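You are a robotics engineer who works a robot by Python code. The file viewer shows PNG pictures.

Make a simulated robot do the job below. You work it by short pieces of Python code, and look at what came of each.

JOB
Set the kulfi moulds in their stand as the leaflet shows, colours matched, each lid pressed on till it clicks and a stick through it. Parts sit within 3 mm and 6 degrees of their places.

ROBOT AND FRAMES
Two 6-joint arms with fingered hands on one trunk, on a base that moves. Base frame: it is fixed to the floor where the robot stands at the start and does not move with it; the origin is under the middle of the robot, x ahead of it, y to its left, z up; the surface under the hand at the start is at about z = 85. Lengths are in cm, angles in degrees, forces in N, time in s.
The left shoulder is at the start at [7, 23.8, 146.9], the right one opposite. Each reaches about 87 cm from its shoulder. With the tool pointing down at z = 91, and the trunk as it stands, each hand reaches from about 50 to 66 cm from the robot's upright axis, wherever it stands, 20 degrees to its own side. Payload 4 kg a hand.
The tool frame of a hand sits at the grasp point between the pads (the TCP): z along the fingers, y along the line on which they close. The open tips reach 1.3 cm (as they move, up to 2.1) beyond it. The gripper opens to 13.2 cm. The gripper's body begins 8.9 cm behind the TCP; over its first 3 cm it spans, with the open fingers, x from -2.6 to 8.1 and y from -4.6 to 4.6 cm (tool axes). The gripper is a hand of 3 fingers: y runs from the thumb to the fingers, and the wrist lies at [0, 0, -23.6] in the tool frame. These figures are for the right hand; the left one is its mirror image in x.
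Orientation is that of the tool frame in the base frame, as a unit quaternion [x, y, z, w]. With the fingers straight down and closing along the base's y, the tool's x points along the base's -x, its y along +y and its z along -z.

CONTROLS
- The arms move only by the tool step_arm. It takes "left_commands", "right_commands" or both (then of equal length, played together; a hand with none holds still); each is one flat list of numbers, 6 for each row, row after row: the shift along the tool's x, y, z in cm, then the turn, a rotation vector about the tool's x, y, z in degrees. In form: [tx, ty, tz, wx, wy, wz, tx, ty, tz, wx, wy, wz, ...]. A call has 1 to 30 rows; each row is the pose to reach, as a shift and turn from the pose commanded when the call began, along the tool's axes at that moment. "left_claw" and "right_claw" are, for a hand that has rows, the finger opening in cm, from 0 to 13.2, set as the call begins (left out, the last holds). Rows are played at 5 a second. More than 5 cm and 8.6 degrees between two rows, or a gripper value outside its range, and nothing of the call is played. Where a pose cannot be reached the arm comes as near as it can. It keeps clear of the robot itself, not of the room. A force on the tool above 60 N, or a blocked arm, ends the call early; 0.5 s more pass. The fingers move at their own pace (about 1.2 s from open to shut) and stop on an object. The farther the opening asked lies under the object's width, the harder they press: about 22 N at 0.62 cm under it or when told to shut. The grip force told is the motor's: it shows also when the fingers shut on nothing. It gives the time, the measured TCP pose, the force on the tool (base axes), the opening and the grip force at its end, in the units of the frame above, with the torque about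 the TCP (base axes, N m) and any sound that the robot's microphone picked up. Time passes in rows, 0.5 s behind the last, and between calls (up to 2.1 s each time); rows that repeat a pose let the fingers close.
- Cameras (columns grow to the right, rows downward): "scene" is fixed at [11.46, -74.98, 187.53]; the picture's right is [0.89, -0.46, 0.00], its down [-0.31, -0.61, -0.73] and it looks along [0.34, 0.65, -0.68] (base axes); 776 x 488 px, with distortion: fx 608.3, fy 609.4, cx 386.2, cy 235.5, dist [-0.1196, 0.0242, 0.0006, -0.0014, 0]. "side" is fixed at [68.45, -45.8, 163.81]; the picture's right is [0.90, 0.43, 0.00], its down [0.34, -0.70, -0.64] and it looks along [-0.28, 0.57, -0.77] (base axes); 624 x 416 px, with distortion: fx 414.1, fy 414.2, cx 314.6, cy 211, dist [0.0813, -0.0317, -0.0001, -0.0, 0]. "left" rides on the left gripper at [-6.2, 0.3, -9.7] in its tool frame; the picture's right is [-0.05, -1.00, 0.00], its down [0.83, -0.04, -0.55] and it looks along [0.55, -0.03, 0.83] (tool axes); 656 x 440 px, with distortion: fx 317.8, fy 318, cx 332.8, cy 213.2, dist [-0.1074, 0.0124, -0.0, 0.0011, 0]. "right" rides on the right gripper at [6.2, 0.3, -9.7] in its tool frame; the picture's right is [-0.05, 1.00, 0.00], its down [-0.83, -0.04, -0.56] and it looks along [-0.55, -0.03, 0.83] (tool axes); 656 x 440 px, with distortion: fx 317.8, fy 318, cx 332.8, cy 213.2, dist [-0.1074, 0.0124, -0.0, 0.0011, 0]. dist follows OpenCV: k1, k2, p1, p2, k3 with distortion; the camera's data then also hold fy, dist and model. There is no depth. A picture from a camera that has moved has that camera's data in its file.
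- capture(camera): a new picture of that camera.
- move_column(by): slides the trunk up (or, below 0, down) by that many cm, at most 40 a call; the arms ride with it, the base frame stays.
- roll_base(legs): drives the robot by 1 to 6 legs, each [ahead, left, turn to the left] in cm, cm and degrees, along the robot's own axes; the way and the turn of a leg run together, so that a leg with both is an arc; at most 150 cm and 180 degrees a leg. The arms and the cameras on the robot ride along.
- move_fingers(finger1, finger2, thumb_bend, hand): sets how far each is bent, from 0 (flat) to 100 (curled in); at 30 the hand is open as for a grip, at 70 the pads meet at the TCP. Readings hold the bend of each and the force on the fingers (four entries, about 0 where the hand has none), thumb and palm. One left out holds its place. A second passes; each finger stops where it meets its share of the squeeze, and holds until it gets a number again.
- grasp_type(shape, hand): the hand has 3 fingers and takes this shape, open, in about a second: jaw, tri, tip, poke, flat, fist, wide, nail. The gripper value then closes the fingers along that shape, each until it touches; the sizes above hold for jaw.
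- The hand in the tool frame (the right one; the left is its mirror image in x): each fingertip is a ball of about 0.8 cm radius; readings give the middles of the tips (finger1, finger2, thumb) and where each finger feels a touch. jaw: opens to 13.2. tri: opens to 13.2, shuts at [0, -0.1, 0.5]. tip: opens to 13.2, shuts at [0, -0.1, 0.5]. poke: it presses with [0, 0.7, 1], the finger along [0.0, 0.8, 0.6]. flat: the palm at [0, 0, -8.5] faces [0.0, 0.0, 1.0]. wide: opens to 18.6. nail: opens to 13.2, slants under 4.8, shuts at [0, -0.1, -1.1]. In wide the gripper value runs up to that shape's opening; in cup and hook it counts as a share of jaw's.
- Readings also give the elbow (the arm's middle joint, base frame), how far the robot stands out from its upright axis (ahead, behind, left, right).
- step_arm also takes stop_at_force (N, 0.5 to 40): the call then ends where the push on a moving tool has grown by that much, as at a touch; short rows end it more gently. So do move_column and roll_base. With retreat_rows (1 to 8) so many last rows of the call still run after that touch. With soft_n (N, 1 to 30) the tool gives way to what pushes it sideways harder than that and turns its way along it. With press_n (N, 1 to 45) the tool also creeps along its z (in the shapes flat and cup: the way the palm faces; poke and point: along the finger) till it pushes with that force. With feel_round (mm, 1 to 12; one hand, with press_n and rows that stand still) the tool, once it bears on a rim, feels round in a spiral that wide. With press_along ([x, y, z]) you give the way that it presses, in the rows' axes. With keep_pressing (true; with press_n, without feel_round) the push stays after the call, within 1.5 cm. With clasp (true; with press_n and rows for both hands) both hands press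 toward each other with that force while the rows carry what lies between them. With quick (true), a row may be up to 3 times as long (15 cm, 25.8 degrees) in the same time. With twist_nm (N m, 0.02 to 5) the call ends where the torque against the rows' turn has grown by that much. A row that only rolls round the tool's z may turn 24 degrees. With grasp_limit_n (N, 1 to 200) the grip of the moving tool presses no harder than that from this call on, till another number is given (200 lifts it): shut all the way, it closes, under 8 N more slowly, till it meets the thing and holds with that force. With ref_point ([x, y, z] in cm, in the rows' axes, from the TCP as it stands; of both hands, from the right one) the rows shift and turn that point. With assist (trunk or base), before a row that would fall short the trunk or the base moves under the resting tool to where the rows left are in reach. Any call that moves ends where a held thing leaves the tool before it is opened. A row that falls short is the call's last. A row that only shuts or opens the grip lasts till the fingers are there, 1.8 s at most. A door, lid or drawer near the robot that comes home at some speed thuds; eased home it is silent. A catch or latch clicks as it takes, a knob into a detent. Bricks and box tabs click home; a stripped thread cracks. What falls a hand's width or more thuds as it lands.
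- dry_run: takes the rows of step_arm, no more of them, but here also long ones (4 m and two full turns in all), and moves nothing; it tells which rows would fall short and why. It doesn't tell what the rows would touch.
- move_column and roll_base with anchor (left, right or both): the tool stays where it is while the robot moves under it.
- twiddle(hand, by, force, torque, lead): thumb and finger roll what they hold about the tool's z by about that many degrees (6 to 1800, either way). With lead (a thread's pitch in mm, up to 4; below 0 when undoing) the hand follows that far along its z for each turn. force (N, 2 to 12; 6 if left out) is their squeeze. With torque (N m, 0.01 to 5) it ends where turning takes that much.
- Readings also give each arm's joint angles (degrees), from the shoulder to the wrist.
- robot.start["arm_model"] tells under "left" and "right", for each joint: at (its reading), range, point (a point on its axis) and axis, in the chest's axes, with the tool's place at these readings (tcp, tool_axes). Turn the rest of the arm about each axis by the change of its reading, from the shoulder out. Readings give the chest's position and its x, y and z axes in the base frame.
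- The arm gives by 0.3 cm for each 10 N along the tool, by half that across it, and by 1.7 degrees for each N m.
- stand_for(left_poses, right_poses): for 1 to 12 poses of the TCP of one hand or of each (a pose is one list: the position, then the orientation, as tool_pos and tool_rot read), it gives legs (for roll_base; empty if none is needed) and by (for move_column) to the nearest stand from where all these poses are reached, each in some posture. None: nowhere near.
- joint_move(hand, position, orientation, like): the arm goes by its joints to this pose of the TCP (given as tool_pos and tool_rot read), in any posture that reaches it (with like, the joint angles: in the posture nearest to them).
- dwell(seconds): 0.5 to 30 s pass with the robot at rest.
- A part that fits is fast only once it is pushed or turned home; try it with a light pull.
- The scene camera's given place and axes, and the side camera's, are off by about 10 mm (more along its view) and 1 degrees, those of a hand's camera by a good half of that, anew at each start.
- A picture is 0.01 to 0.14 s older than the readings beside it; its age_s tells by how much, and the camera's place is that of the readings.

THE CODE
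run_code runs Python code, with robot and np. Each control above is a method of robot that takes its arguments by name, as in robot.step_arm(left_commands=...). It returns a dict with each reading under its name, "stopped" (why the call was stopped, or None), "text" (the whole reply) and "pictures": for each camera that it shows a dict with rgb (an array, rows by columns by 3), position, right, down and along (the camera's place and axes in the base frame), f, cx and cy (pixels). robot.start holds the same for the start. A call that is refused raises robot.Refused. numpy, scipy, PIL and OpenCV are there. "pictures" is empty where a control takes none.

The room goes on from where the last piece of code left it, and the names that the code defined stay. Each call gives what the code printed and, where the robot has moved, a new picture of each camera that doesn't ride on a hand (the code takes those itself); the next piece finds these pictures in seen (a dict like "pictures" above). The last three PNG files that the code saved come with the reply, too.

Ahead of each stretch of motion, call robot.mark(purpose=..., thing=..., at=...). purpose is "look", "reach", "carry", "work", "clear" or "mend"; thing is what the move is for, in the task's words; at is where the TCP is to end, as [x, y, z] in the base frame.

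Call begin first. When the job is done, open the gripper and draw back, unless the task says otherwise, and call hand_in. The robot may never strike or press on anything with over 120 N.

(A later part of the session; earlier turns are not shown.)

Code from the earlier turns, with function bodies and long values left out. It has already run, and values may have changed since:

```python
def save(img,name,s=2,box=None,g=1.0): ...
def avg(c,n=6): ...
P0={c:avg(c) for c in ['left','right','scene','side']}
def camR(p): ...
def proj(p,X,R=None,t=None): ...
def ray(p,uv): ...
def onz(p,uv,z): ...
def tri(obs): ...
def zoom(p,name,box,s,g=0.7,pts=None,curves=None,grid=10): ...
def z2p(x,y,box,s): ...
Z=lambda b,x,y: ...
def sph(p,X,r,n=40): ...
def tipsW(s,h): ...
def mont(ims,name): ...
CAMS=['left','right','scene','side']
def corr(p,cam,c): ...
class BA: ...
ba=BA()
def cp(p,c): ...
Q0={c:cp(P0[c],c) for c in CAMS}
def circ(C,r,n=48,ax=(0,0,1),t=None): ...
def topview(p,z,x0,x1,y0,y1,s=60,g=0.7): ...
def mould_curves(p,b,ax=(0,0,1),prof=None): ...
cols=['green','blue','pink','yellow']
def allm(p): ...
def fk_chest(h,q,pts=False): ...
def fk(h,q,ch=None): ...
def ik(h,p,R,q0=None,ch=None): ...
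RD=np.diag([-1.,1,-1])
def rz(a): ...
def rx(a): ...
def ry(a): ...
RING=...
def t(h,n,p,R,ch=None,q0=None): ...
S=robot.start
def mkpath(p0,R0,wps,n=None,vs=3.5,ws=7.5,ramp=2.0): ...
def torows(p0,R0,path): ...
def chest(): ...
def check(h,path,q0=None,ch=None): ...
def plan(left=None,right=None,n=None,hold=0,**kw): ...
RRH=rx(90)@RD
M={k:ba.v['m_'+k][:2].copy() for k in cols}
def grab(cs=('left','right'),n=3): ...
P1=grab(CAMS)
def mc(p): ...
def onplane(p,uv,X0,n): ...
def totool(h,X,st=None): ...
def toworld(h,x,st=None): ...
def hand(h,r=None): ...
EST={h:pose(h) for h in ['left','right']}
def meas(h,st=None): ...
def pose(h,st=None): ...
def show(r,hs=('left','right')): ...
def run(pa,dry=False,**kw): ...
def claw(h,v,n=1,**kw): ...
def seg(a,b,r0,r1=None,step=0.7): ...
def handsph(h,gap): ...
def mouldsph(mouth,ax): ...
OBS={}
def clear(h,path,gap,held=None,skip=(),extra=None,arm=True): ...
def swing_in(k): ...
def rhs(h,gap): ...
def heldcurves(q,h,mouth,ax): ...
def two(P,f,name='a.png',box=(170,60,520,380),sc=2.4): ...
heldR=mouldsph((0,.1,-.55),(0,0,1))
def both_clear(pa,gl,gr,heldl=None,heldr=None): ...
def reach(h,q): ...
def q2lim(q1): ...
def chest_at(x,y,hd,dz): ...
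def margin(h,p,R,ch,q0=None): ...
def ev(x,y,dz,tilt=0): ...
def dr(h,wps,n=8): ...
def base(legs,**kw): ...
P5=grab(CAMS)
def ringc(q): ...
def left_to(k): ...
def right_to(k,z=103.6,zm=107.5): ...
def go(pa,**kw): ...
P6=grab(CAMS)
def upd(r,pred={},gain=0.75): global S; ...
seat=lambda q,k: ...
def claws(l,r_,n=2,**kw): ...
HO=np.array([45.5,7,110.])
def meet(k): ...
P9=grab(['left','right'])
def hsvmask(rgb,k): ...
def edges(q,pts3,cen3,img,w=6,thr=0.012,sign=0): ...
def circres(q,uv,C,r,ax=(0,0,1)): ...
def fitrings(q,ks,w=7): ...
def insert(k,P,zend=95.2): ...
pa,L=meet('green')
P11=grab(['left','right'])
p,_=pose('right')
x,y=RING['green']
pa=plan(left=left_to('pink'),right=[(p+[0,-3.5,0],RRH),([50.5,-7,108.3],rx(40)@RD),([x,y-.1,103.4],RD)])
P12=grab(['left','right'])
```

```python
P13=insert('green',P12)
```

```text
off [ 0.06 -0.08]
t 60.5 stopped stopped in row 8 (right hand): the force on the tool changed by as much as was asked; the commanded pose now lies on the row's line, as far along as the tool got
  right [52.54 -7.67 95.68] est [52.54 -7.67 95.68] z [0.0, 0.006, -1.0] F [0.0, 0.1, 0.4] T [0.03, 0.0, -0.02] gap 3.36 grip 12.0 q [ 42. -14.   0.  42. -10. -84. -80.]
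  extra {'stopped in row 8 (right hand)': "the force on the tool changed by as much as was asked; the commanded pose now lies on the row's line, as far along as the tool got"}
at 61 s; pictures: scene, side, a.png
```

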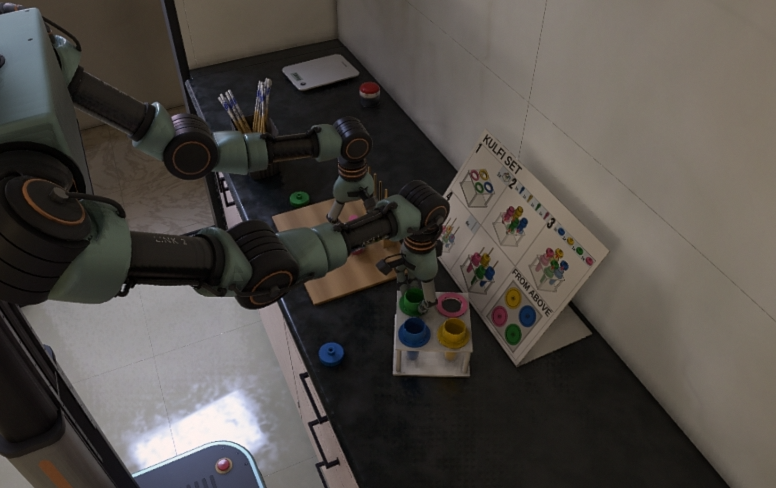

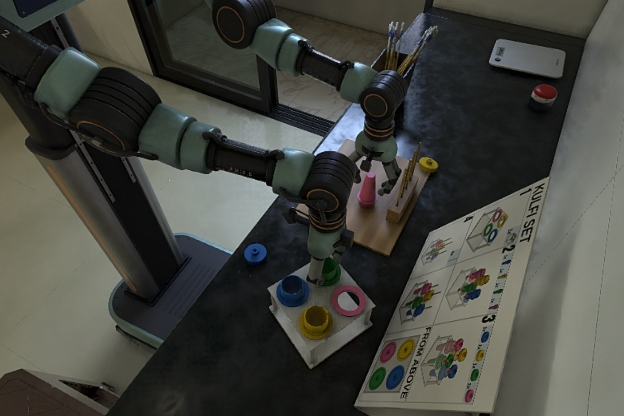

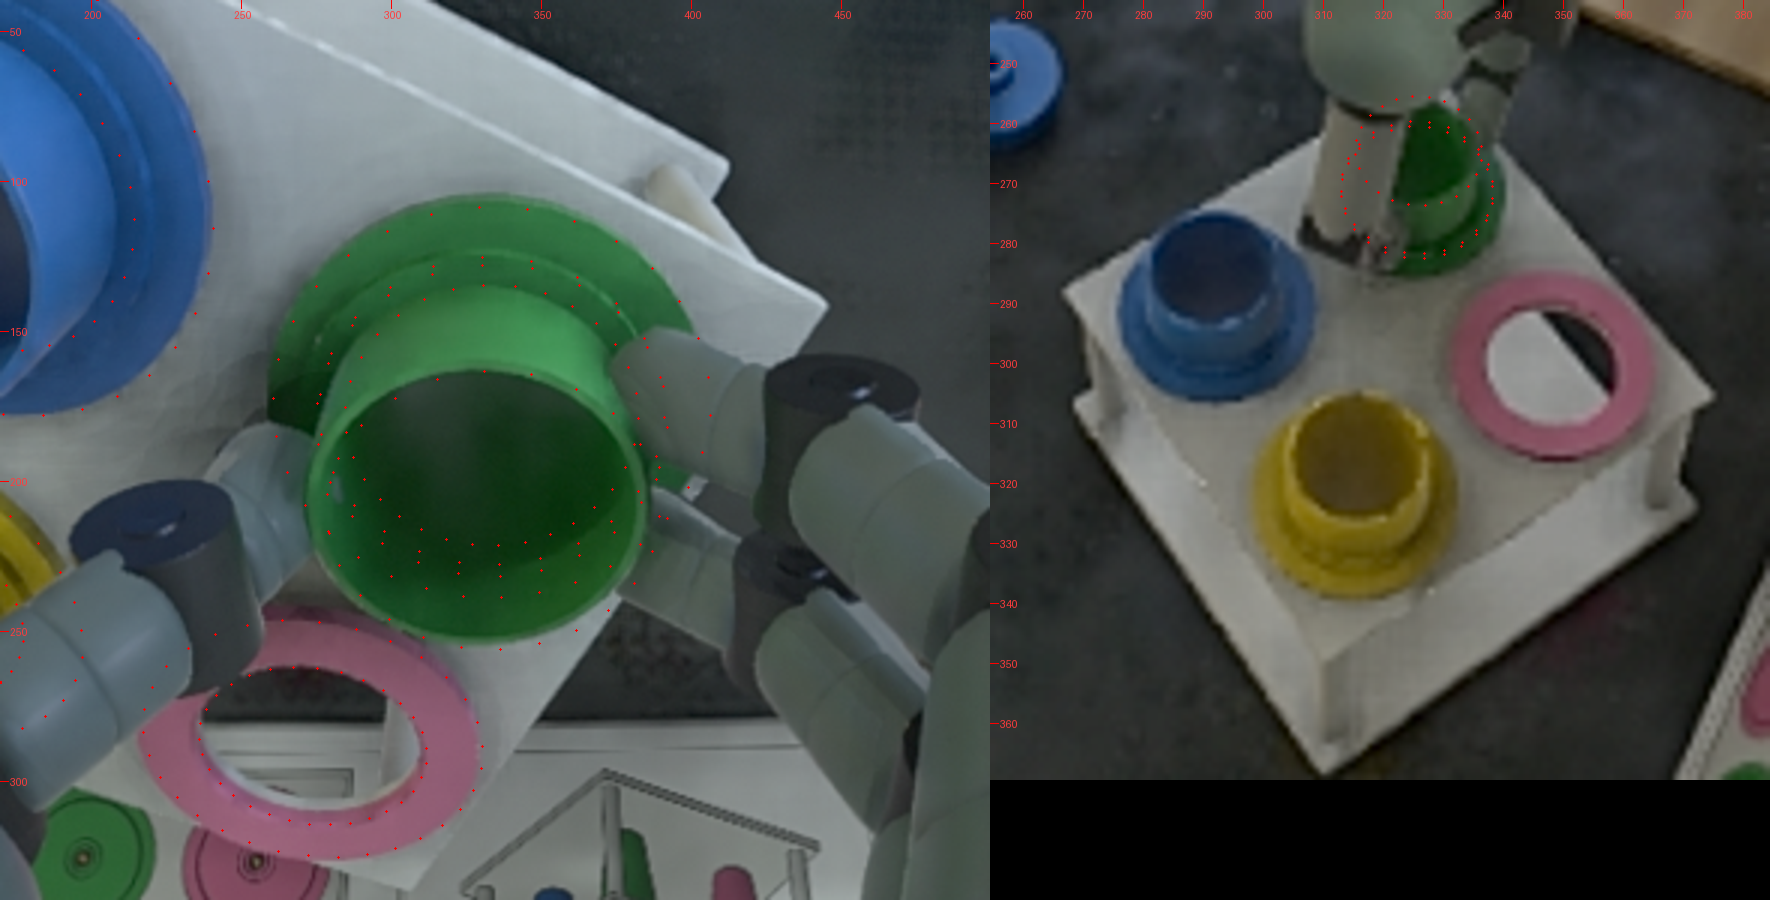

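```python
LID={k:ba.v['l_'+k][:2].copy() for k in cols}
def wik(h,W,ch):
    # closed-form shoulder/elbow for wrist point W
    sg=1 if h=='left' else -1
    w=ch[1].T@(np.array(W)-ch[0])-np.array([6.6,sg*23.77,.06]);w[1]*=sg
    L1,L2=32.0,31.7;D=np.linalg.norm(w);c=(D*D-L1*L1-L2*L2)/(2*L1*L2)
    if c>1:return None,-(D-L1-L2)-1
    q4=np.arccos(c);a=L1+L2*c;b=L2*np.sin(q4)
    if abs(w[1])>a:return None,-(abs(w[1])-a)-1
    q2=np.arcsin(w[1]/a);q1=np.arctan2(w[0],-w[2])-np.arctan2(b,a*np.cos(q2))
    el=np.array([L1*np.cos(q2)*np.sin(q1),L1*np.sin(q2),-L1*np.cos(q2)*np.cos(q1)]);f=(w-el)/L2;f[1]*=sg
    return (np.degrees([q1,q2,q4]),ch[1]@f),0
def mg(h,p,zt,ch):
    zt=np.array(zt,float);o,e=wik(h,np.array(p)-23.6*zt,ch)
    if o is None:return e
    (q1,q2,q4),f=o;q6=np.degrees(np.arccos(np.clip(f@zt,-1,1)))
    return min(q2-q2lim(q1),(114.5-q6)/1.5,(q4-12)/3,(q1+60)/3,(140-q4)/3,(70-q2)/3)
D_=(0,0,-1)
print(wik('left',np.array([51.86,19.15,93.09+23.6]),chest()),S['left_joint angles'])
def evL(x,y,hd,dz):
    ch=chest_at(x,y,hd,dz);o={}
    for k in cols:
        o['l'+k]=min(mg('left',[*LID[k],z],D_,ch) for z in(86.4,92));o['r'+k]=min(mg('left',[*RING[k],z],D_,ch) for z in(96,100))
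    return o
best=[]
for x in range(-14,3,2):
  for y in range(-24,25,2):
    for hd in range(-60,1,3):
      for dz in(2,-2,-6,-10):
        o=evL(x,y,hd,dz);best.append((min(o.values()),min(v for k,v in o.items() if k!='lblue'),x,y,hd,dz,o))
for key in(0,1):
    best.sort(key=lambda b:-b[key])
    for b in best[:6]:print(np.round(b[:6],1),' '.join('%s %.1f'%kv for kv in b[6].items()))
    print()
```

```text
((array([44.54, -6.71, 32.06]), array([ 0.97, -0.1 , -0.23])), 0) [37.1, -7.1, 0.0, 46.6, -5.7, -83.4, 5.1]
[  0.6   0.6  -6.   10.  -45.    2. ] lgreen 0.6 rgreen 13.2 lblue 0.7 rblue 12.4 lpink 8.5 rpink 5.5 lyellow 4.3 ryellow 1.4
[  0.4   0.4  -6.    8.  -45.    2. ] lgreen 0.4 rgreen 12.5 lblue 2.6 rblue 13.2 lpink 7.3 rpink 7.8 lyellow 2.6 ryellow 5.3
[  0.3   0.3  -4.    4.  -42.    2. ] lgreen 0.3 rgreen 11.1 lblue 1.1 rblue 9.3 lpink 5.7 rpink 11.8 lyellow 2.8 ryellow 10.3
[  0.2   0.3  -2.    0.  -39.    2. ] lgreen 0.3 rgreen 10.1 lblue 0.2 rblue 6.5 lpink 4.1 rpink 13.7 lyellow 2.3 ryellow 13.0
[  0.2   0.5   0.   -4.  -36.    2. ] lgreen 0.5 rgreen 9.4 lblue 0.2 rblue 5.2 lpink 2.6 rpink 12.1 lyellow 0.9 ryellow 9.8
[  0.1   0.1  -6.   12.  -48.    2. ] lgreen 0.1 rgreen 13.3 lblue 1.9 rblue 13.7 lpink 8.2 rpink 5.4 lyellow 4.9 ryellow 0.7

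[ -7.    2.4  -4.    6.  -36.    2. ] lgreen 2.4 rgreen 11.5 lblue -7.0 rblue 3.3 lpink 9.6 rpink 6.2 lyellow 3.4 ryellow 2.8
[ -6.1   1.7  -4.    8.  -39.    2. ] lgreen 1.7 rgreen 12.8 lblue -6.1 rblue 5.1 lpink 9.3 rpink 6.3 lyellow 5.6 ryellow 2.4
[-10.6   1.7  -2.   10.  -39.    2. ] lgreen 1.8 rgreen 9.2 lblue -10.6 rblue 1.7 lpink 9.3 rpink 6.8 lyellow 6.8 ryellow 2.1
[ -4.9   1.4  -4.    4.  -36.    2. ] lgreen 2.0 rgreen 12.1 lblue -4.9 rblue 4.0 lpink 8.7 rpink 8.3 lyellow 1.4 ryellow 6.1
[ -9.4   1.3  -2.   12.  -42.    2. ] lgreen 1.3 rgreen 11.0 lblue -9.4 rblue 3.7 lpink 9.1 rpink 6.7 lyellow 6.1 ryellow 1.4
[ -4.2   1.3  -4.    6.  -39.    2. ] lgreen 1.3 rgreen 12.1 lblue -4.2 rblue 5.8 lpink 8.3 rpink 8.4 lyellow 4.2 ryellow 5.9
at 61 s; pictures: none, as the robot has not moved
```

```python
p,R,pts=fk_chest('left',np.zeros(7),True);print(p,R,pts)
SH=pts[1].copy();u1=pts[3]-SH;u2=pts[5]-pts[3]
L1=np.hypot(u1[0],u1[2]);L2=np.hypot(u2[0],u2[2]);a1=np.arctan2(u1[0],-u1[2]);a2=np.arctan2(u2[0],-u2[2]);print(L1,L2,np.degrees([a1,a2]),p-pts[5])
def wik(h,W,ch):
    sg=1 if h=='left' else -1
    w=ch[1].T@(np.array(W)-ch[0]);w[1]*=sg;w=w-np.array([6.6,23.77,.06])
    D=np.linalg.norm(w);c=(D*D-L1*L1-L2*L2)/(2*L1*L2)
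    if c>1:return None,-(D-L1-L2)-1
    q4=np.arccos(c)+a1-a2
    b=L1*np.sin(a1)+L2*np.sin(a2+q4);a=L1*np.cos(a1)+L2*np.cos(a2+q4)
    if abs(w[1])>a:return None,-(abs(w[1])-a)-1
    q2=np.arcsin(w[1]/a);q1=np.arctan2(w[0],-w[2])-np.arctan2(b,a*np.cos(q2))
    fx,fd=np.sin(q4),np.cos(q4)
    f=np.array([fx*np.cos(q1)+fd*np.cos(q2)*np.sin(q1),sg*fd*np.sin(q2),fx*np.sin(q1)-fd*np.cos(q2)*np.cos(q1)])
    return (np.degrees([q1,q2,q4]),ch[1]@f),0
print(wik('left',np.array([51.86,19.15,93.09+23.6]),chest()),S['left_joint angles'])
print(wik('right',np.array([52.54,-7.8,95.68+23.6]),chest()),S['right_joint angles'])
```

```text
[  6.82  23.74 -87.15] [[-0.  1.  0.]
 [ 1.  0.  0.]
 [ 0.  0. -1.]] [[  6.6   16.7    0.07]
 [  6.6   23.68   0.08]
 [  6.62  23.68  -9.54]
 [  9.68  23.7  -31.97]
 [  6.71  23.71 -42.07]
 [  6.77  23.72 -63.52]
 [  6.78  23.72 -69.02]]
32.1919133469888 31.691797833571815 [ 5.48 -5.27] [  0.06   0.02 -23.63]
((array([38.51, -6.96, 43.94]), array([ 0.99, -0.09, -0.13])), 0) [37.1, -7.1, 0.0, 46.6, -5.7, -83.4, 5.1]
((array([ 42.48, -13.66,  40.16]), array([ 0.98,  0.18, -0.12])), 0) [41.5, -13.9, 0.0, 41.8, -10.2, -84.2, -79.8]
at 61 s; pictures: none, as the robot has not moved
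```

```python
def mg(h,p,zt,ch):
    zt=np.array(zt,float);o,e=wik(h,np.array(p)-23.6*zt,ch)
    if o is None:return e-3
    (q1,q2,q4),f=o;q6=np.degrees(np.arccos(np.clip(f@zt,-1,1)))
    return min(q2-q2lim(q1),(114.5-q6)/1.5,(q4-20)/3,(q1+60)/3,(140-q4)/3,(80-q2)/3)
best=[]
for x in range(-12,3,2):
  for y in range(-24,25,2):
    for hd in range(-60,-10,3):
      for dz in(2,0,-4,-8):
        o=evL(x,y,hd,dz);best.append((min(o.values()),min(v for k,v in o.items() if k!='lblue'),x,y,hd,dz,o))
for key in(0,1):
    best.sort(key=lambda b:-b[key])
    for b in best[:8]:print(np.round(b[:6],1),' '.join('%s %.1f'%kv for kv in b[6].items()))
    print()
print([ (np.round(b[:6],1).tolist()) for b in sorted([b for b in best if b[5]==0],key=lambda b:-b[0])[:8]])
# base outline
print(tri([(cp(P0['scene'],'scene'),(253,460)),(dict(cp(P0['scene'],'scene'),position=cp(P0['scene'],'scene')['position']+np.array([8.38,-2.34,0])),(223,465))]))
zoom(cp(P13['side'],'side'),'a.png',(80,200,260,370),6,g=.5);zoom(Q0['scene'],'b.png',(140,400,360,488),6,g=.5)
```

```text
[ -2.7  -2.7  -6.    8.  -42.    2. ] lgreen -2.7 rgreen 9.4 lblue -1.6 rblue 8.3 lpink 6.6 rpink 6.9 lyellow 3.5 ryellow 3.5
[ -2.7  -0.2  -6.    6.  -39.    2. ] lgreen 0.8 rgreen 9.3 lblue -2.7 rblue 6.3 lpink 7.0 rpink 6.7 lyellow -0.2 ryellow 3.8
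[ -3.5  -3.5  -2.   -2.  -36.    2. ] lgreen -3.5 rgreen 6.4 lblue -1.3 rblue 4.5 lpink 1.9 rpink 10.0 lyellow -0.4 ryellow 9.3
[ -3.7  -2.2   2.   -8.  -30.    2. ] lgreen -1.6 rgreen 5.1 lblue -3.7 rblue -0.5 lpink -0.4 rpink 7.6 lyellow -2.2 ryellow 2.3
[ -3.8  -3.8  -4.    4.  -39.    2. ] lgreen -3.8 rgreen 7.8 lblue -3.4 rblue 4.1 lpink 4.9 rpink 11.4 lyellow 3.8 ryellow 9.7
[ -3.9  -3.9  -6.    6.  -42.    2. ] lgreen -3.9 rgreen 8.8 lblue 0.7 rblue 9.1 lpink 5.4 rpink 9.0 lyellow 1.1 ryellow 6.9
[ -4.  -4.   0.  -4. -36.   2.] lgreen -4.0 rgreen 5.7 lblue -1.2 rblue 4.7 lpink -0.3 rpink 8.5 lyellow 2.6 ryellow 7.6
[ -4.  -4.  -6.   8. -57.   2.] lgreen -4.0 rgreen 11.0 lblue 11.0 rblue 8.3 lpink -1.9 rpink 13.0 lyellow 3.6 ryellow 12.1

[ -6.6   1.   -4.    4.  -36.    2. ] lgreen 1.0 rgreen 8.4 lblue -6.6 rblue 1.3 lpink 6.5 rpink 9.6 lyellow 3.0 ryellow 7.4
[ -8.8   0.5  -4.    6.  -36.    2. ] lgreen 1.6 rgreen 9.1 lblue -8.8 rblue 0.5 lpink 7.5 rpink 7.5 lyellow 4.9 ryellow 4.3
[ -8.   -0.1  -6.    4.  -33.    0. ] lgreen 1.2 rgreen 7.9 lblue -8.0 rblue 1.6 lpink 7.4 rpink 6.1 lyellow -0.1 ryellow 3.1
[ -4.1  -0.2  -4.    2.  -36.    2. ] lgreen 0.3 rgreen 7.8 lblue -4.1 rblue 2.3 lpink 5.3 rpink 11.2 lyellow -0.2 ryellow 9.8
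[ -2.7  -0.2  -6.    6.  -39.    2. ] lgreen 0.8 rgreen 9.3 lblue -2.7 rblue 6.3 lpink 7.0 rpink 6.7 lyellow -0.2 ryellow 3.8
[ -7.8  -0.9  -4.    8.  -39.    2. ] lgreen -0.9 rgreen 9.0 lblue -7.8 rblue 2.5 lpink 7.2 rpink 7.6 lyellow 6.9 ryellow 4.0
[ -9.7  -1.4  -4.    4.  -33.    2. ] lgreen 3.1 rgreen 7.8 lblue -9.7 rblue -1.4 lpink 7.9 rpink 7.4 lyellow 1.7 ryellow 4.5
[ -7.7  -1.5  -2.    0.  -33.    2. ] lgreen 0.7 rgreen 7.0 lblue -7.7 rblue -1.5 lpink 4.9 rpink 11.6 lyellow 2.6 ryellow 5.8

[[-4.3, -4.3, -4.0, -2.0, -33.0, 0.0], [-4.3, -4.3, -8.0, 6.0, -39.0, 0.0], [-4.3, -4.3, 2.0, -10.0, -27.0, 0.0], [-4.3, -4.3, -6.0, 2.0, -36.0, 0.0], [-4.3, -4.3, -6.0, 6.0, -60.0, 0.0], [-4.4, -4.4, -2.0, -2.0, -51.0, 0.0], [-4.5, -4.5, 0.0, -4.0, -48.0, 0.0], [-4.5, -4.5, 0.0, -8.0, -30.0, 0.0]]
(array([14.73, 15.13, 19.54]), [array([-0., -0.]), array([0., 0.])])
at 61 s; pictures: a.png, b.png
```

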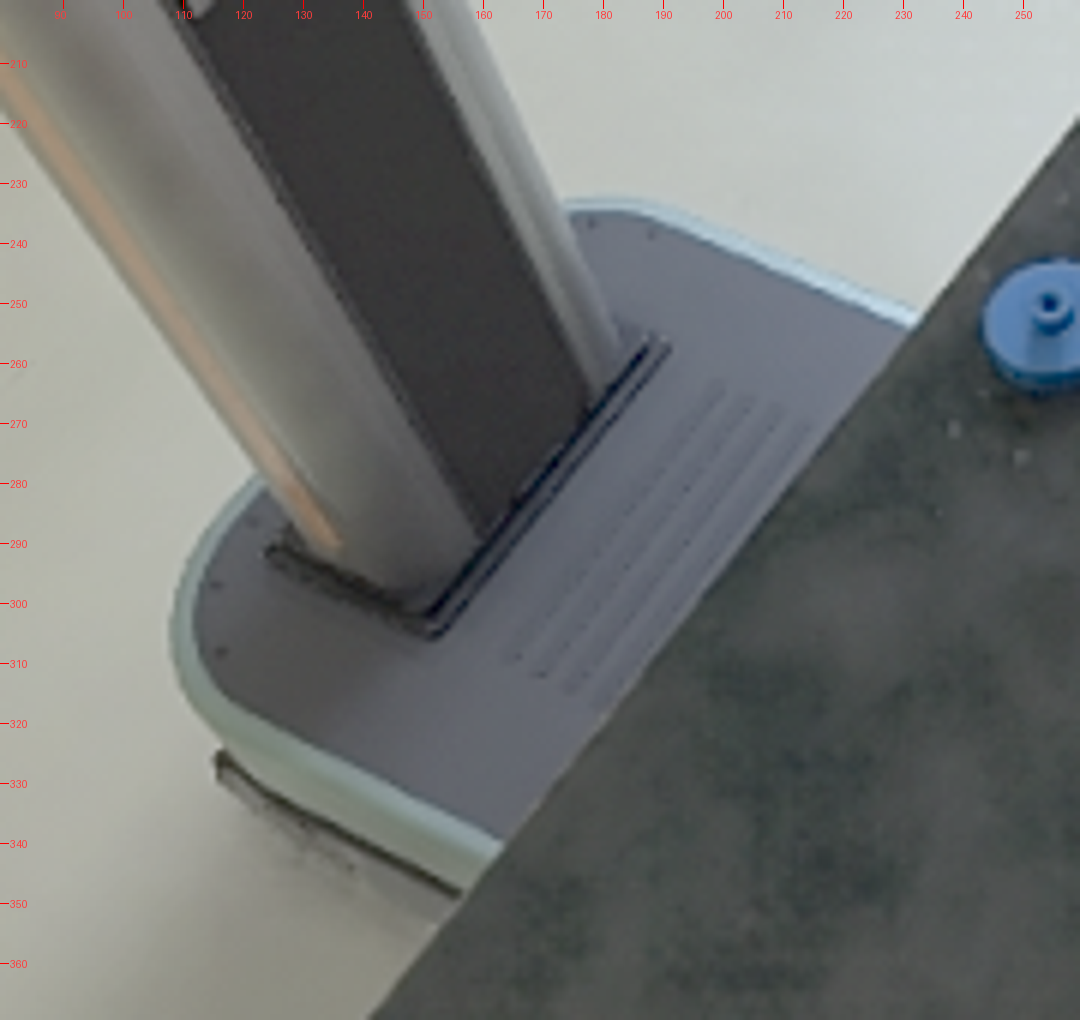

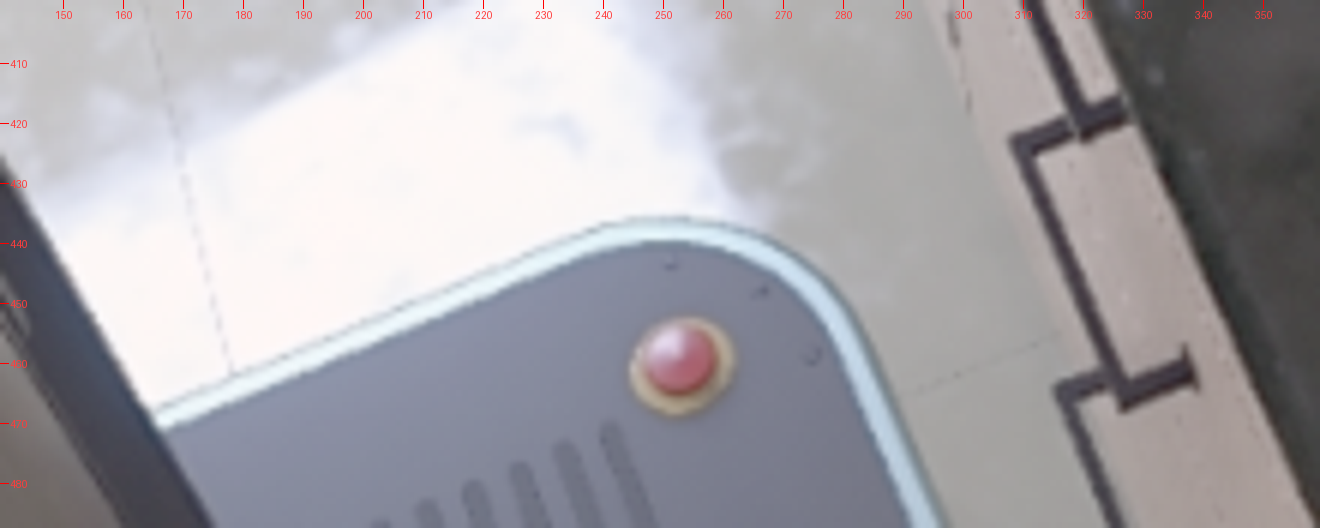

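```python
robot.mark(purpose='reach',thing='pink mould',at=[*map(float,M['pink']),93.0])
claws(0,5.3,grasp_limit_n=13)
assert 1.7<S['left_finger_gap']<2.6
OBS['pgreen']=mouldsph([*RING['green'],96.3],(0,0,-1));del OBS['mpink']
pa,L=meet('pink')
robot.mark(purpose='carry',thing='pink mould',at=HO.tolist())
go(pa,right_claw=6.0)
P14=grab(CAMS)
two(P14,lambda q:heldcurves(q,'left',(0,.05,L),(0,0,-1)))
print(totool('right',toworld('left',(0,.05,L))))
```

```text
t 62.1 stopped None
  left [51.85 19.12 93.08] est [51.86 19.12 93.08] z [0.006, 0.0, -1.0] F [-0.1, -0.7, -0.1] T [0.01, -0.01, 0.02] gap 1.88 grip 9.0 q [ 37.  -7.   0.  47.  -6. -83.   5.]
  right [52.53 -7.66 95.65] est [52.53 -7.66 95.66] z [0.0, 0.006, -1.0] F [-0.6, -0.2, -0.1] T [0.04, 0.0, 0.0] gap 5.24 grip 0.0 q [ 42. -14.   0.  42. -10. -84. -80.]
  extra {'left_mean force': [0.11, 0.13, 0.12], 'right_mean force': [-0.01, -0.17, 0.31]}
  tips [[-1.19, 1.77, 0.51], [1.18, 1.73, 0.5], [-0.01, -1.94, 0.42]] ff [3.7, 4.8, 0.0, 0.0, 8.6, 0.0] {'left_touch': [[-0.8, 1.22, 0.64], [0.85, 1.2, 0.63], [-0.02, -1.25, 0.49]]}
  tips [[1.16, 3.36, 0.53], [-1.19, 3.34, 0.53], [0.01, -3.55, 0.54]] ff [0.0, 0.0, 0.0, 0.0, 0.0, 0.1] {}
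  clear left zmin 86.1 {'s3': (np.float64(1.8), 0, [1.0, 5.0, -5.0]), 's4': (np.float64(1.6), 0, [-1.0, 5.0, -5.0]), 'block': (np.float64(2.5), 0, [-0.0, 2.0, 5.0])}
  clear right zmin 94.7 {'ringgreen': (np.float64(1.1), 0, [-1.0, 4.0, 1.0]), 'ringblue': (np.float64(1.4), 0, [0.0, -4.0, 1.0]), 'pblue': (np.float64(1.2), 0, [0.0, -5.0, -1.0]), 'pgreen': (np.float64(0.8), 0, [-1.0, 4.0, 1.0])}
  between hands [11.7 11.8 12.8 14.9 17.  17.8 16.9 15.5 14.2 12.8 11.4 10.1  8.5  6.8  5.6  4.4  2.   1.1  1. ]
t 66.4 stopped None
  left [ 45.52   6.91 110.13] est [ 45.52   6.93 110.1 ] z [-0.001, -1.0, 0.001] F [1.1, -0.6, -0.4] T [0.03, 0.0, 0.01] gap 1.77 grip 9.7 q [ 24.   5.   0.  55.  94. -93. -11.]
  right [ 45.64   0.19 109.67] est [ 45.61   0.2  109.73] z [-0.004, 1.0, -0.003] F [-0.5, -0.7, -0.7] T [0.02, 0.03, 0.05] gap 6.03 grip 0.1 q [  25.    2.    0.   54.   91.  -92. -101.]
[ 0.05  0.37 -0.59]
at 66 s; pictures: scene, side, a.png
```

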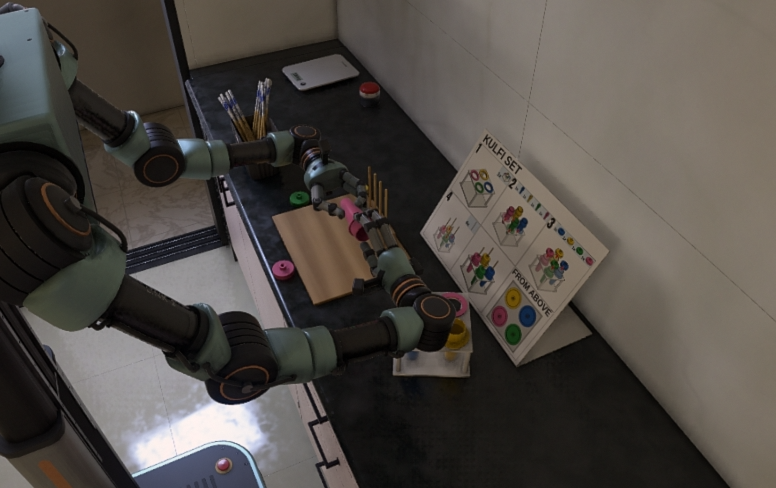

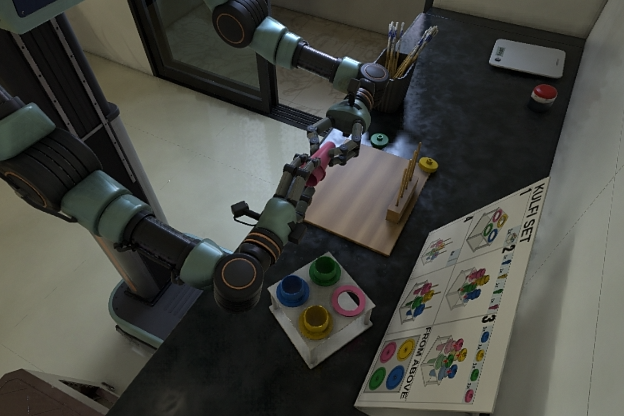

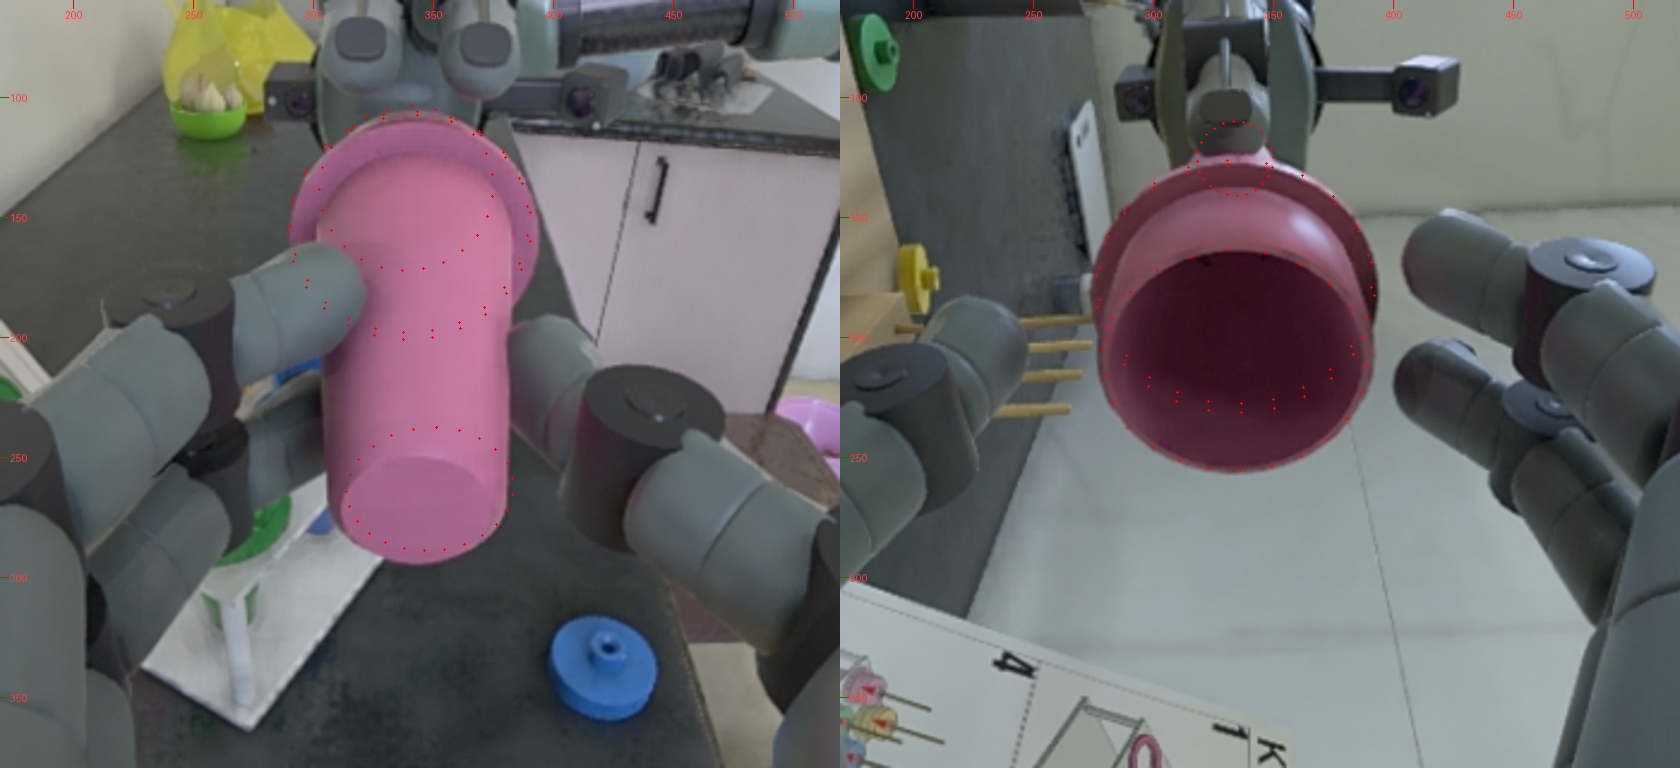

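```python
p,R=pose('right')
run({'right':[(p+[0,0,.27],R)]*2},right_claw=0,grasp_limit_n=14);hand('right')
assert 3.0<S['right_finger_gap']<3.8
claw('left',4.6)
def evA(x,y,hd,dz=0):
    ch=chest_at(x,y,hd,dz)
    return {'pink':min(mg('right',[*RING['pink'],z],D_,ch) for z in(95.4,103.6)),'lblue':min(mg('right',[*LID['blue'],z],D_,ch) for z in(86.2,93)),'rblue':min(mg('right',[*RING['blue'],z],D_,ch) for z in(95.5,100)),'lgreen':min(mg('left',[*LID['green'],z],D_,ch) for z in(86.2,93))}
best=[(min(o.values()),x,y,hd,o) for x in range(-10,3,1) for y in range(0,24,1) for hd in(0,5,10,15) for o in[evA(x,y,hd)]]
for hd in(0,5,10,15):
    for b in sorted([b for b in best if b[3]==hd],key=lambda b:-b[0])[:3]:print(np.round(b[:4],1),' '.join('%s %.1f'%kv for kv in b[4].items()))
def zt(az,al):return np.array([np.cos(np.radians(az))*np.cos(np.radians(al)),np.sin(np.radians(az))*np.cos(np.radians(al)),-np.sin(np.radians(al))])
def evB(x,y,hd,dz=0):
    ch=chest_at(x,y,hd,dz);o={}
    for k in['yellow','pink']:o['l'+k]=min(mg('left',[*LID[k],z],D_,ch) for z in(86.4,92))
    for k in['yellow','pink','green']:o['r'+k]=min(mg('left',[*RING[k],z],D_,ch) for z in(95.8,100))
    o['st']=min(mg('left',[*ba.v[k][:2],z],zt(-35,12),ch) for k in('s1','s4') for z in(100,112))
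    o['sr']=min(mg('left',[*RING[k],z],zt(-60,12),ch) for k in cols for z in(100,112))
    return o
best=[(min(o.values()),x,y,hd,o) for x in range(-10,1,2) for y in range(-16,20,2) for hd in range(-51,-14,3) for o in[evB(x,y,hd)]]
for b in sorted(best,key=lambda b:-b[0])[:10]:print(np.round(b[:4],1),' '.join('%s %.1f'%kv for kv in b[4].items()))
```

```text
t 67.2 stopped None
  right [ 45.58   0.22 110.  ] est [ 45.59   0.22 110.  ] z [-0.004, 1.0, -0.003] F [-0.6, -0.3, 0.7] T [0.01, 0.03, 0.01] gap 4.16 grip 0.1 q [  24.    2.    0.   55.   91.  -92. -101.]
  tips [[1.25, 3.04, 0.45], [-1.17, 2.96, 0.45], [-0.03, -3.01, 0.46]] ff [0.0, 0.0, 0.0, 0.1, 0.0, 0.0] {}
Traceback (most recent call last):
  File "code37", line 4, in <module>
    assert 3.0<S['right_finger_gap']<3.8
           ^^^^^^^^^^^^^^^^^^^^^^^^^^^^^
AssertionError
at 67 s; pictures: scene, side
```

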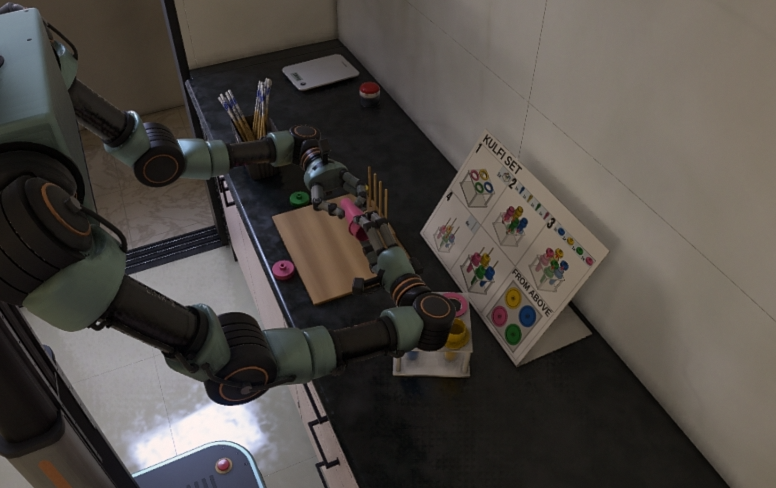

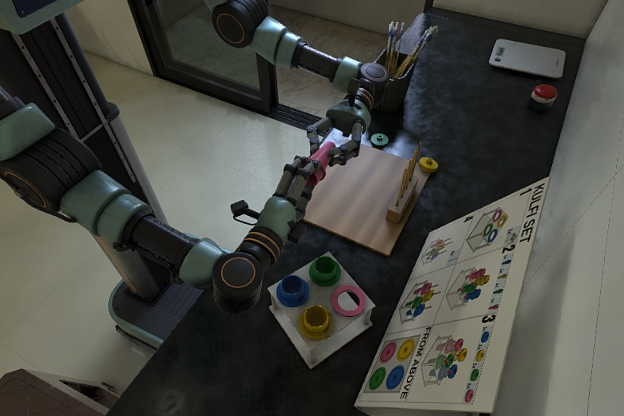

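```python
def dwell(t=0.5,hs=('left','right')):
    r=robot.dwell(seconds=t);upd(r);show(r,hs);return r
dwell(.5,['right']);hand('right')
assert 3.0<S['right_finger_gap']<3.8 and S['right_grasp_force']>6
claw('left',4.6)
def evA(x,y,hd,dz=0):
    ch=chest_at(x,y,hd,dz)
    return {'pink':min(mg('right',[*RING['pink'],z],D_,ch) for z in(95.4,103.6)),'lblue':min(mg('right',[*LID['blue'],z],D_,ch) for z in(86.2,93)),'rblue':min(mg('right',[*RING['blue'],z],D_,ch) for z in(95.5,100)),'lgreen':min(mg('left',[*LID['green'],z],D_,ch) for z in(86.2,93))}
best=[(min(o.values()),x,y,hd,o) for x in range(-10,3,1) for y in range(0,24,1) for hd in(0,5,10,15) for o in[evA(x,y,hd)]]
for hd in(0,5,10,15):
    for b in sorted([b for b in best if b[3]==hd],key=lambda b:-b[0])[:3]:print(np.round(b[:4],1),' '.join('%s %.1f'%kv for kv in b[4].items()))
def zt(az,al):return np.array([np.cos(np.radians(az))*np.cos(np.radians(al)),np.sin(np.radians(az))*np.cos(np.radians(al)),-np.sin(np.radians(al))])
def evB(x,y,hd,dz=0):
    ch=chest_at(x,y,hd,dz);o={}
    for k in['yellow','pink']:o['l'+k]=min(mg('left',[*LID[k],z],D_,ch) for z in(86.4,92))
    for k in['yellow','pink','green']:o['r'+k]=min(mg('left',[*RING[k],z],D_,ch) for z in(95.8,100))
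    o['st']=min(mg('left',[*ba.v[k][:2],z],zt(-35,12),ch) for k in('s1','s4') for z in(100,112))
    o['sr']=min(mg('left',[*RING[k],z],zt(-60,12),ch) for k in cols for z in(100,112))
    return o
best=[(min(o.values()),x,y,hd,o) for x in range(-10,1,2) for y in range(-16,20,2) for hd in range(-51,-14,3) for o in[evB(x,y,hd)]]
for b in sorted(best,key=lambda b:-b[0])[:10]:print(np.round(b[:4],1),' '.join('%s %.1f'%kv for kv in b[4].items()))
```

```text
t 67.9 stopped None
  right [ 45.58   0.23 110.  ] est [ 45.58   0.23 110.  ] z [-0.004, 1.0, -0.003] F [0.2, -0.2, 0.3] T [0.0, -0.02, 0.05] gap 3.34 grip 13.8 q [  24.    2.    0.   55.   91.  -92. -101.]
  extra {'left_mean force': [-0.01, -0.19, -0.13], 'right_mean force': [-0.07, -0.03, 0.29]}
  tips [[1.2, 2.61, 0.61], [-1.17, 2.59, 0.52], [-0.01, -2.54, 0.41]] ff [5.0, 6.1, 0.0, 0.0, 11.5, 0.1] {'right_touch': [[1.03, 2.07, 0.52], [-1.08, 1.98, 0.48], [0.01, -1.94, 0.38]]}
t 69.1 stopped None
  left [ 45.52   6.93 110.13] est [ 45.52   6.93 110.13] z [-0.002, -1.0, -0.0] F [-0.7, -0.5, 0.5] T [-0.03, 0.0, -0.01] gap 4.47 grip 0.1 q [ 24.   5.   0.  55.  94. -93. -11.]
  extra {'left_mean force': [-0.19, 0.04, -0.12], 'right_mean force': [0.12, 0.07, 0.17]}
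  tips [[-1.14, 3.12, 0.49], [1.2, 3.12, 0.52], [-0.05, -3.27, 0.38]] ff [0.0, 0.0, 0.0, 0.1, 0.0, 0.0] {}
[ 6.9 -2.  20.   0. ] pink 7.8 lblue 10.7 rblue 6.9 lgreen 7.5
[ 6.6 -2.  19.   0. ] pink 8.0 lblue 10.6 rblue 6.6 lgreen 9.0
[ 6.5 -1.  20.   0. ] pink 8.5 lblue 10.4 rblue 6.5 lgreen 7.4
[ 6.8 -4.  16.   5. ] pink 8.5 lblue 10.6 rblue 6.8 lgreen 7.4
[ 6.7 -5.  14.   5. ] pink 6.7 lblue 8.4 rblue 6.7 lgreen 10.6
[ 6.6 -5.  15.   5. ] pink 6.6 lblue 10.5 rblue 6.9 lgreen 9.4
[ 6.8 -5.  13.  10. ] pink 8.3 lblue 10.5 rblue 6.8 lgreen 7.3
[ 6.8 -5.  14.  10. ] pink 8.4 lblue 10.4 rblue 7.2 lgreen 6.8
[ 6.6 -4.  13.  10. ] pink 7.4 lblue 9.9 rblue 6.6 lgreen 7.3
[ 5.6 -3.  10.  15. ] pink 5.6 lblue 8.7 rblue 6.9 lgreen 6.4
[ 5.5 -3.   9.  15. ] pink 5.5 lblue 8.8 rblue 6.3 lgreen 6.1
[ 5.4 -3.  11.  15. ] pink 5.8 lblue 8.6 rblue 7.5 lgreen 5.4
[ -3.8  -2.    0.  -21. ] lyellow 0.2 lpink 7.3 ryellow -2.8 rpink 4.1 rgreen -3.8 st 0.6 sr 0.7
[ -4.1  -2.    4.  -24. ] lyellow 6.1 lpink 6.9 ryellow -4.1 rpink 4.3 rgreen -3.7 st -0.4 sr -3.5
[ -4.2  -4.    2.  -24. ] lyellow -4.2 lpink 7.7 ryellow -4.2 rpink 2.9 rgreen 0.7 st 0.2 sr 3.0
[ -4.4  -2.   -2.  -21. ] lyellow -4.4 lpink 7.4 ryellow -2.7 rpink 4.9 rgreen -2.3 st -2.0 sr 4.3
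[ -4.4  -2.    2.  -24. ] lyellow 4.8 lpink 6.9 ryellow -1.3 rpink 5.4 rgreen -2.5 st -4.4 sr 0.5
[ -4.5  -2.    6.  -27. ] lyellow 8.4 lpink 6.6 ryellow -4.2 rpink 4.5 rgreen -2.2 st -4.5 sr -3.5
[ -4.5  -4.    4.  -27. ] lyellow 3.2 lpink 7.3 ryellow -4.2 rpink 3.4 rgreen 2.1 st -4.5 sr 3.1
[ -4.8  -4.    0.  -24. ] lyellow -4.8 lpink 7.7 ryellow 2.0 rpink 5.9 rgreen 2.0 st -4.1 sr 6.6
[ -5.  -2.   0. -24.] lyellow 2.8 lpink 6.9 ryellow -1.2 rpink 6.2 rgreen -1.1 st -5.0 sr 4.8
[ -5.  -2.  -2. -18.] lyellow -4.9 lpink 7.8 ryellow -4.3 rpink 2.9 rgreen -5.0 st 3.2 sr 0.5
at 69 s; pictures: scene, side
```

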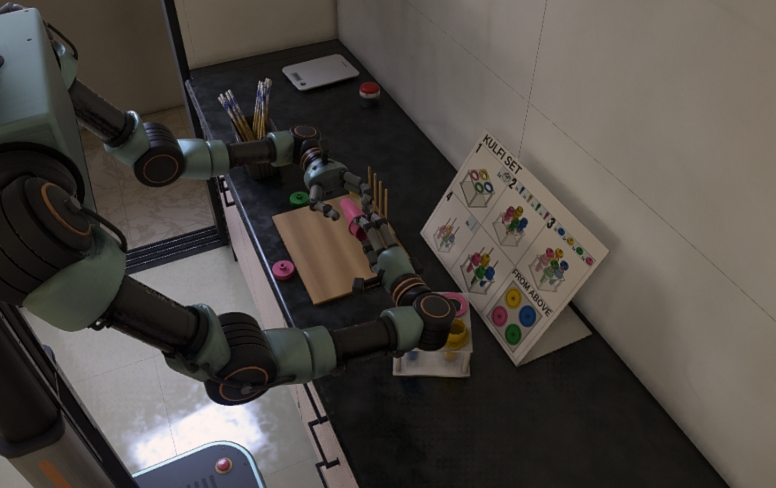

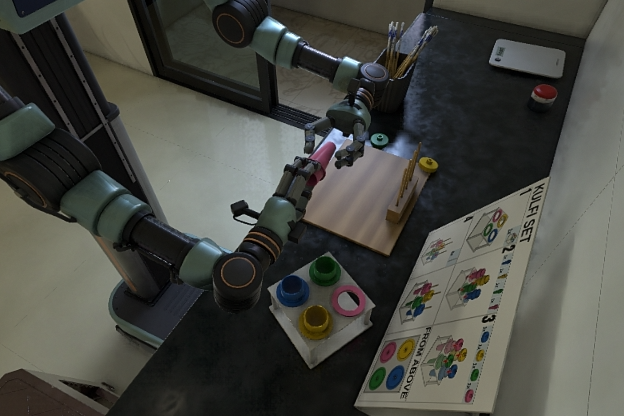

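```python
qs,qd=cp(P14['scene'],'scene'),cp(P14['side'],'side')
q5s,q5d=cp(P5['scene'],'scene'),cp(P5['side'],'side')
mont([[zoom(q5s,None,(205,65,295,185),7,g=.6),zoom(q5d,None,(360,10,450,120),7,g=.6)]],'a.png')
print(evA(-3,14.5,0),evA(-3,13,0))
mont([[zoom(cp(P12['left'],'left'),None,(180,310,270,380),8),zoom(cp(P6['left'],'left'),None,(185,365,275,425),8)],[zoom(cp(P14['right'],'right'),None,(175,140,235,205),8),zoom(qd,None,(410,150,445,180),16),zoom(Q0['scene'],None,(342,175,374,202),16)]],'b.png')
zoom(cp(P1['left'],'left'),'c.png',(535,0,640,100),10)
```

```text
{'pink': np.float64(6.680623083742046), 'lblue': np.float64(2.1068271216757744), 'rblue': np.float64(6.15232783048998), 'lgreen': np.float64(13.059574406358488)} {'pink': np.float64(6.736715663138999), 'lblue': np.float64(-1.0817917922633118), 'rblue': np.float64(5.975079659049612), 'lgreen': np.float64(13.241648880686833)}
at 69 s; pictures: a.png, b.png, c.png
```

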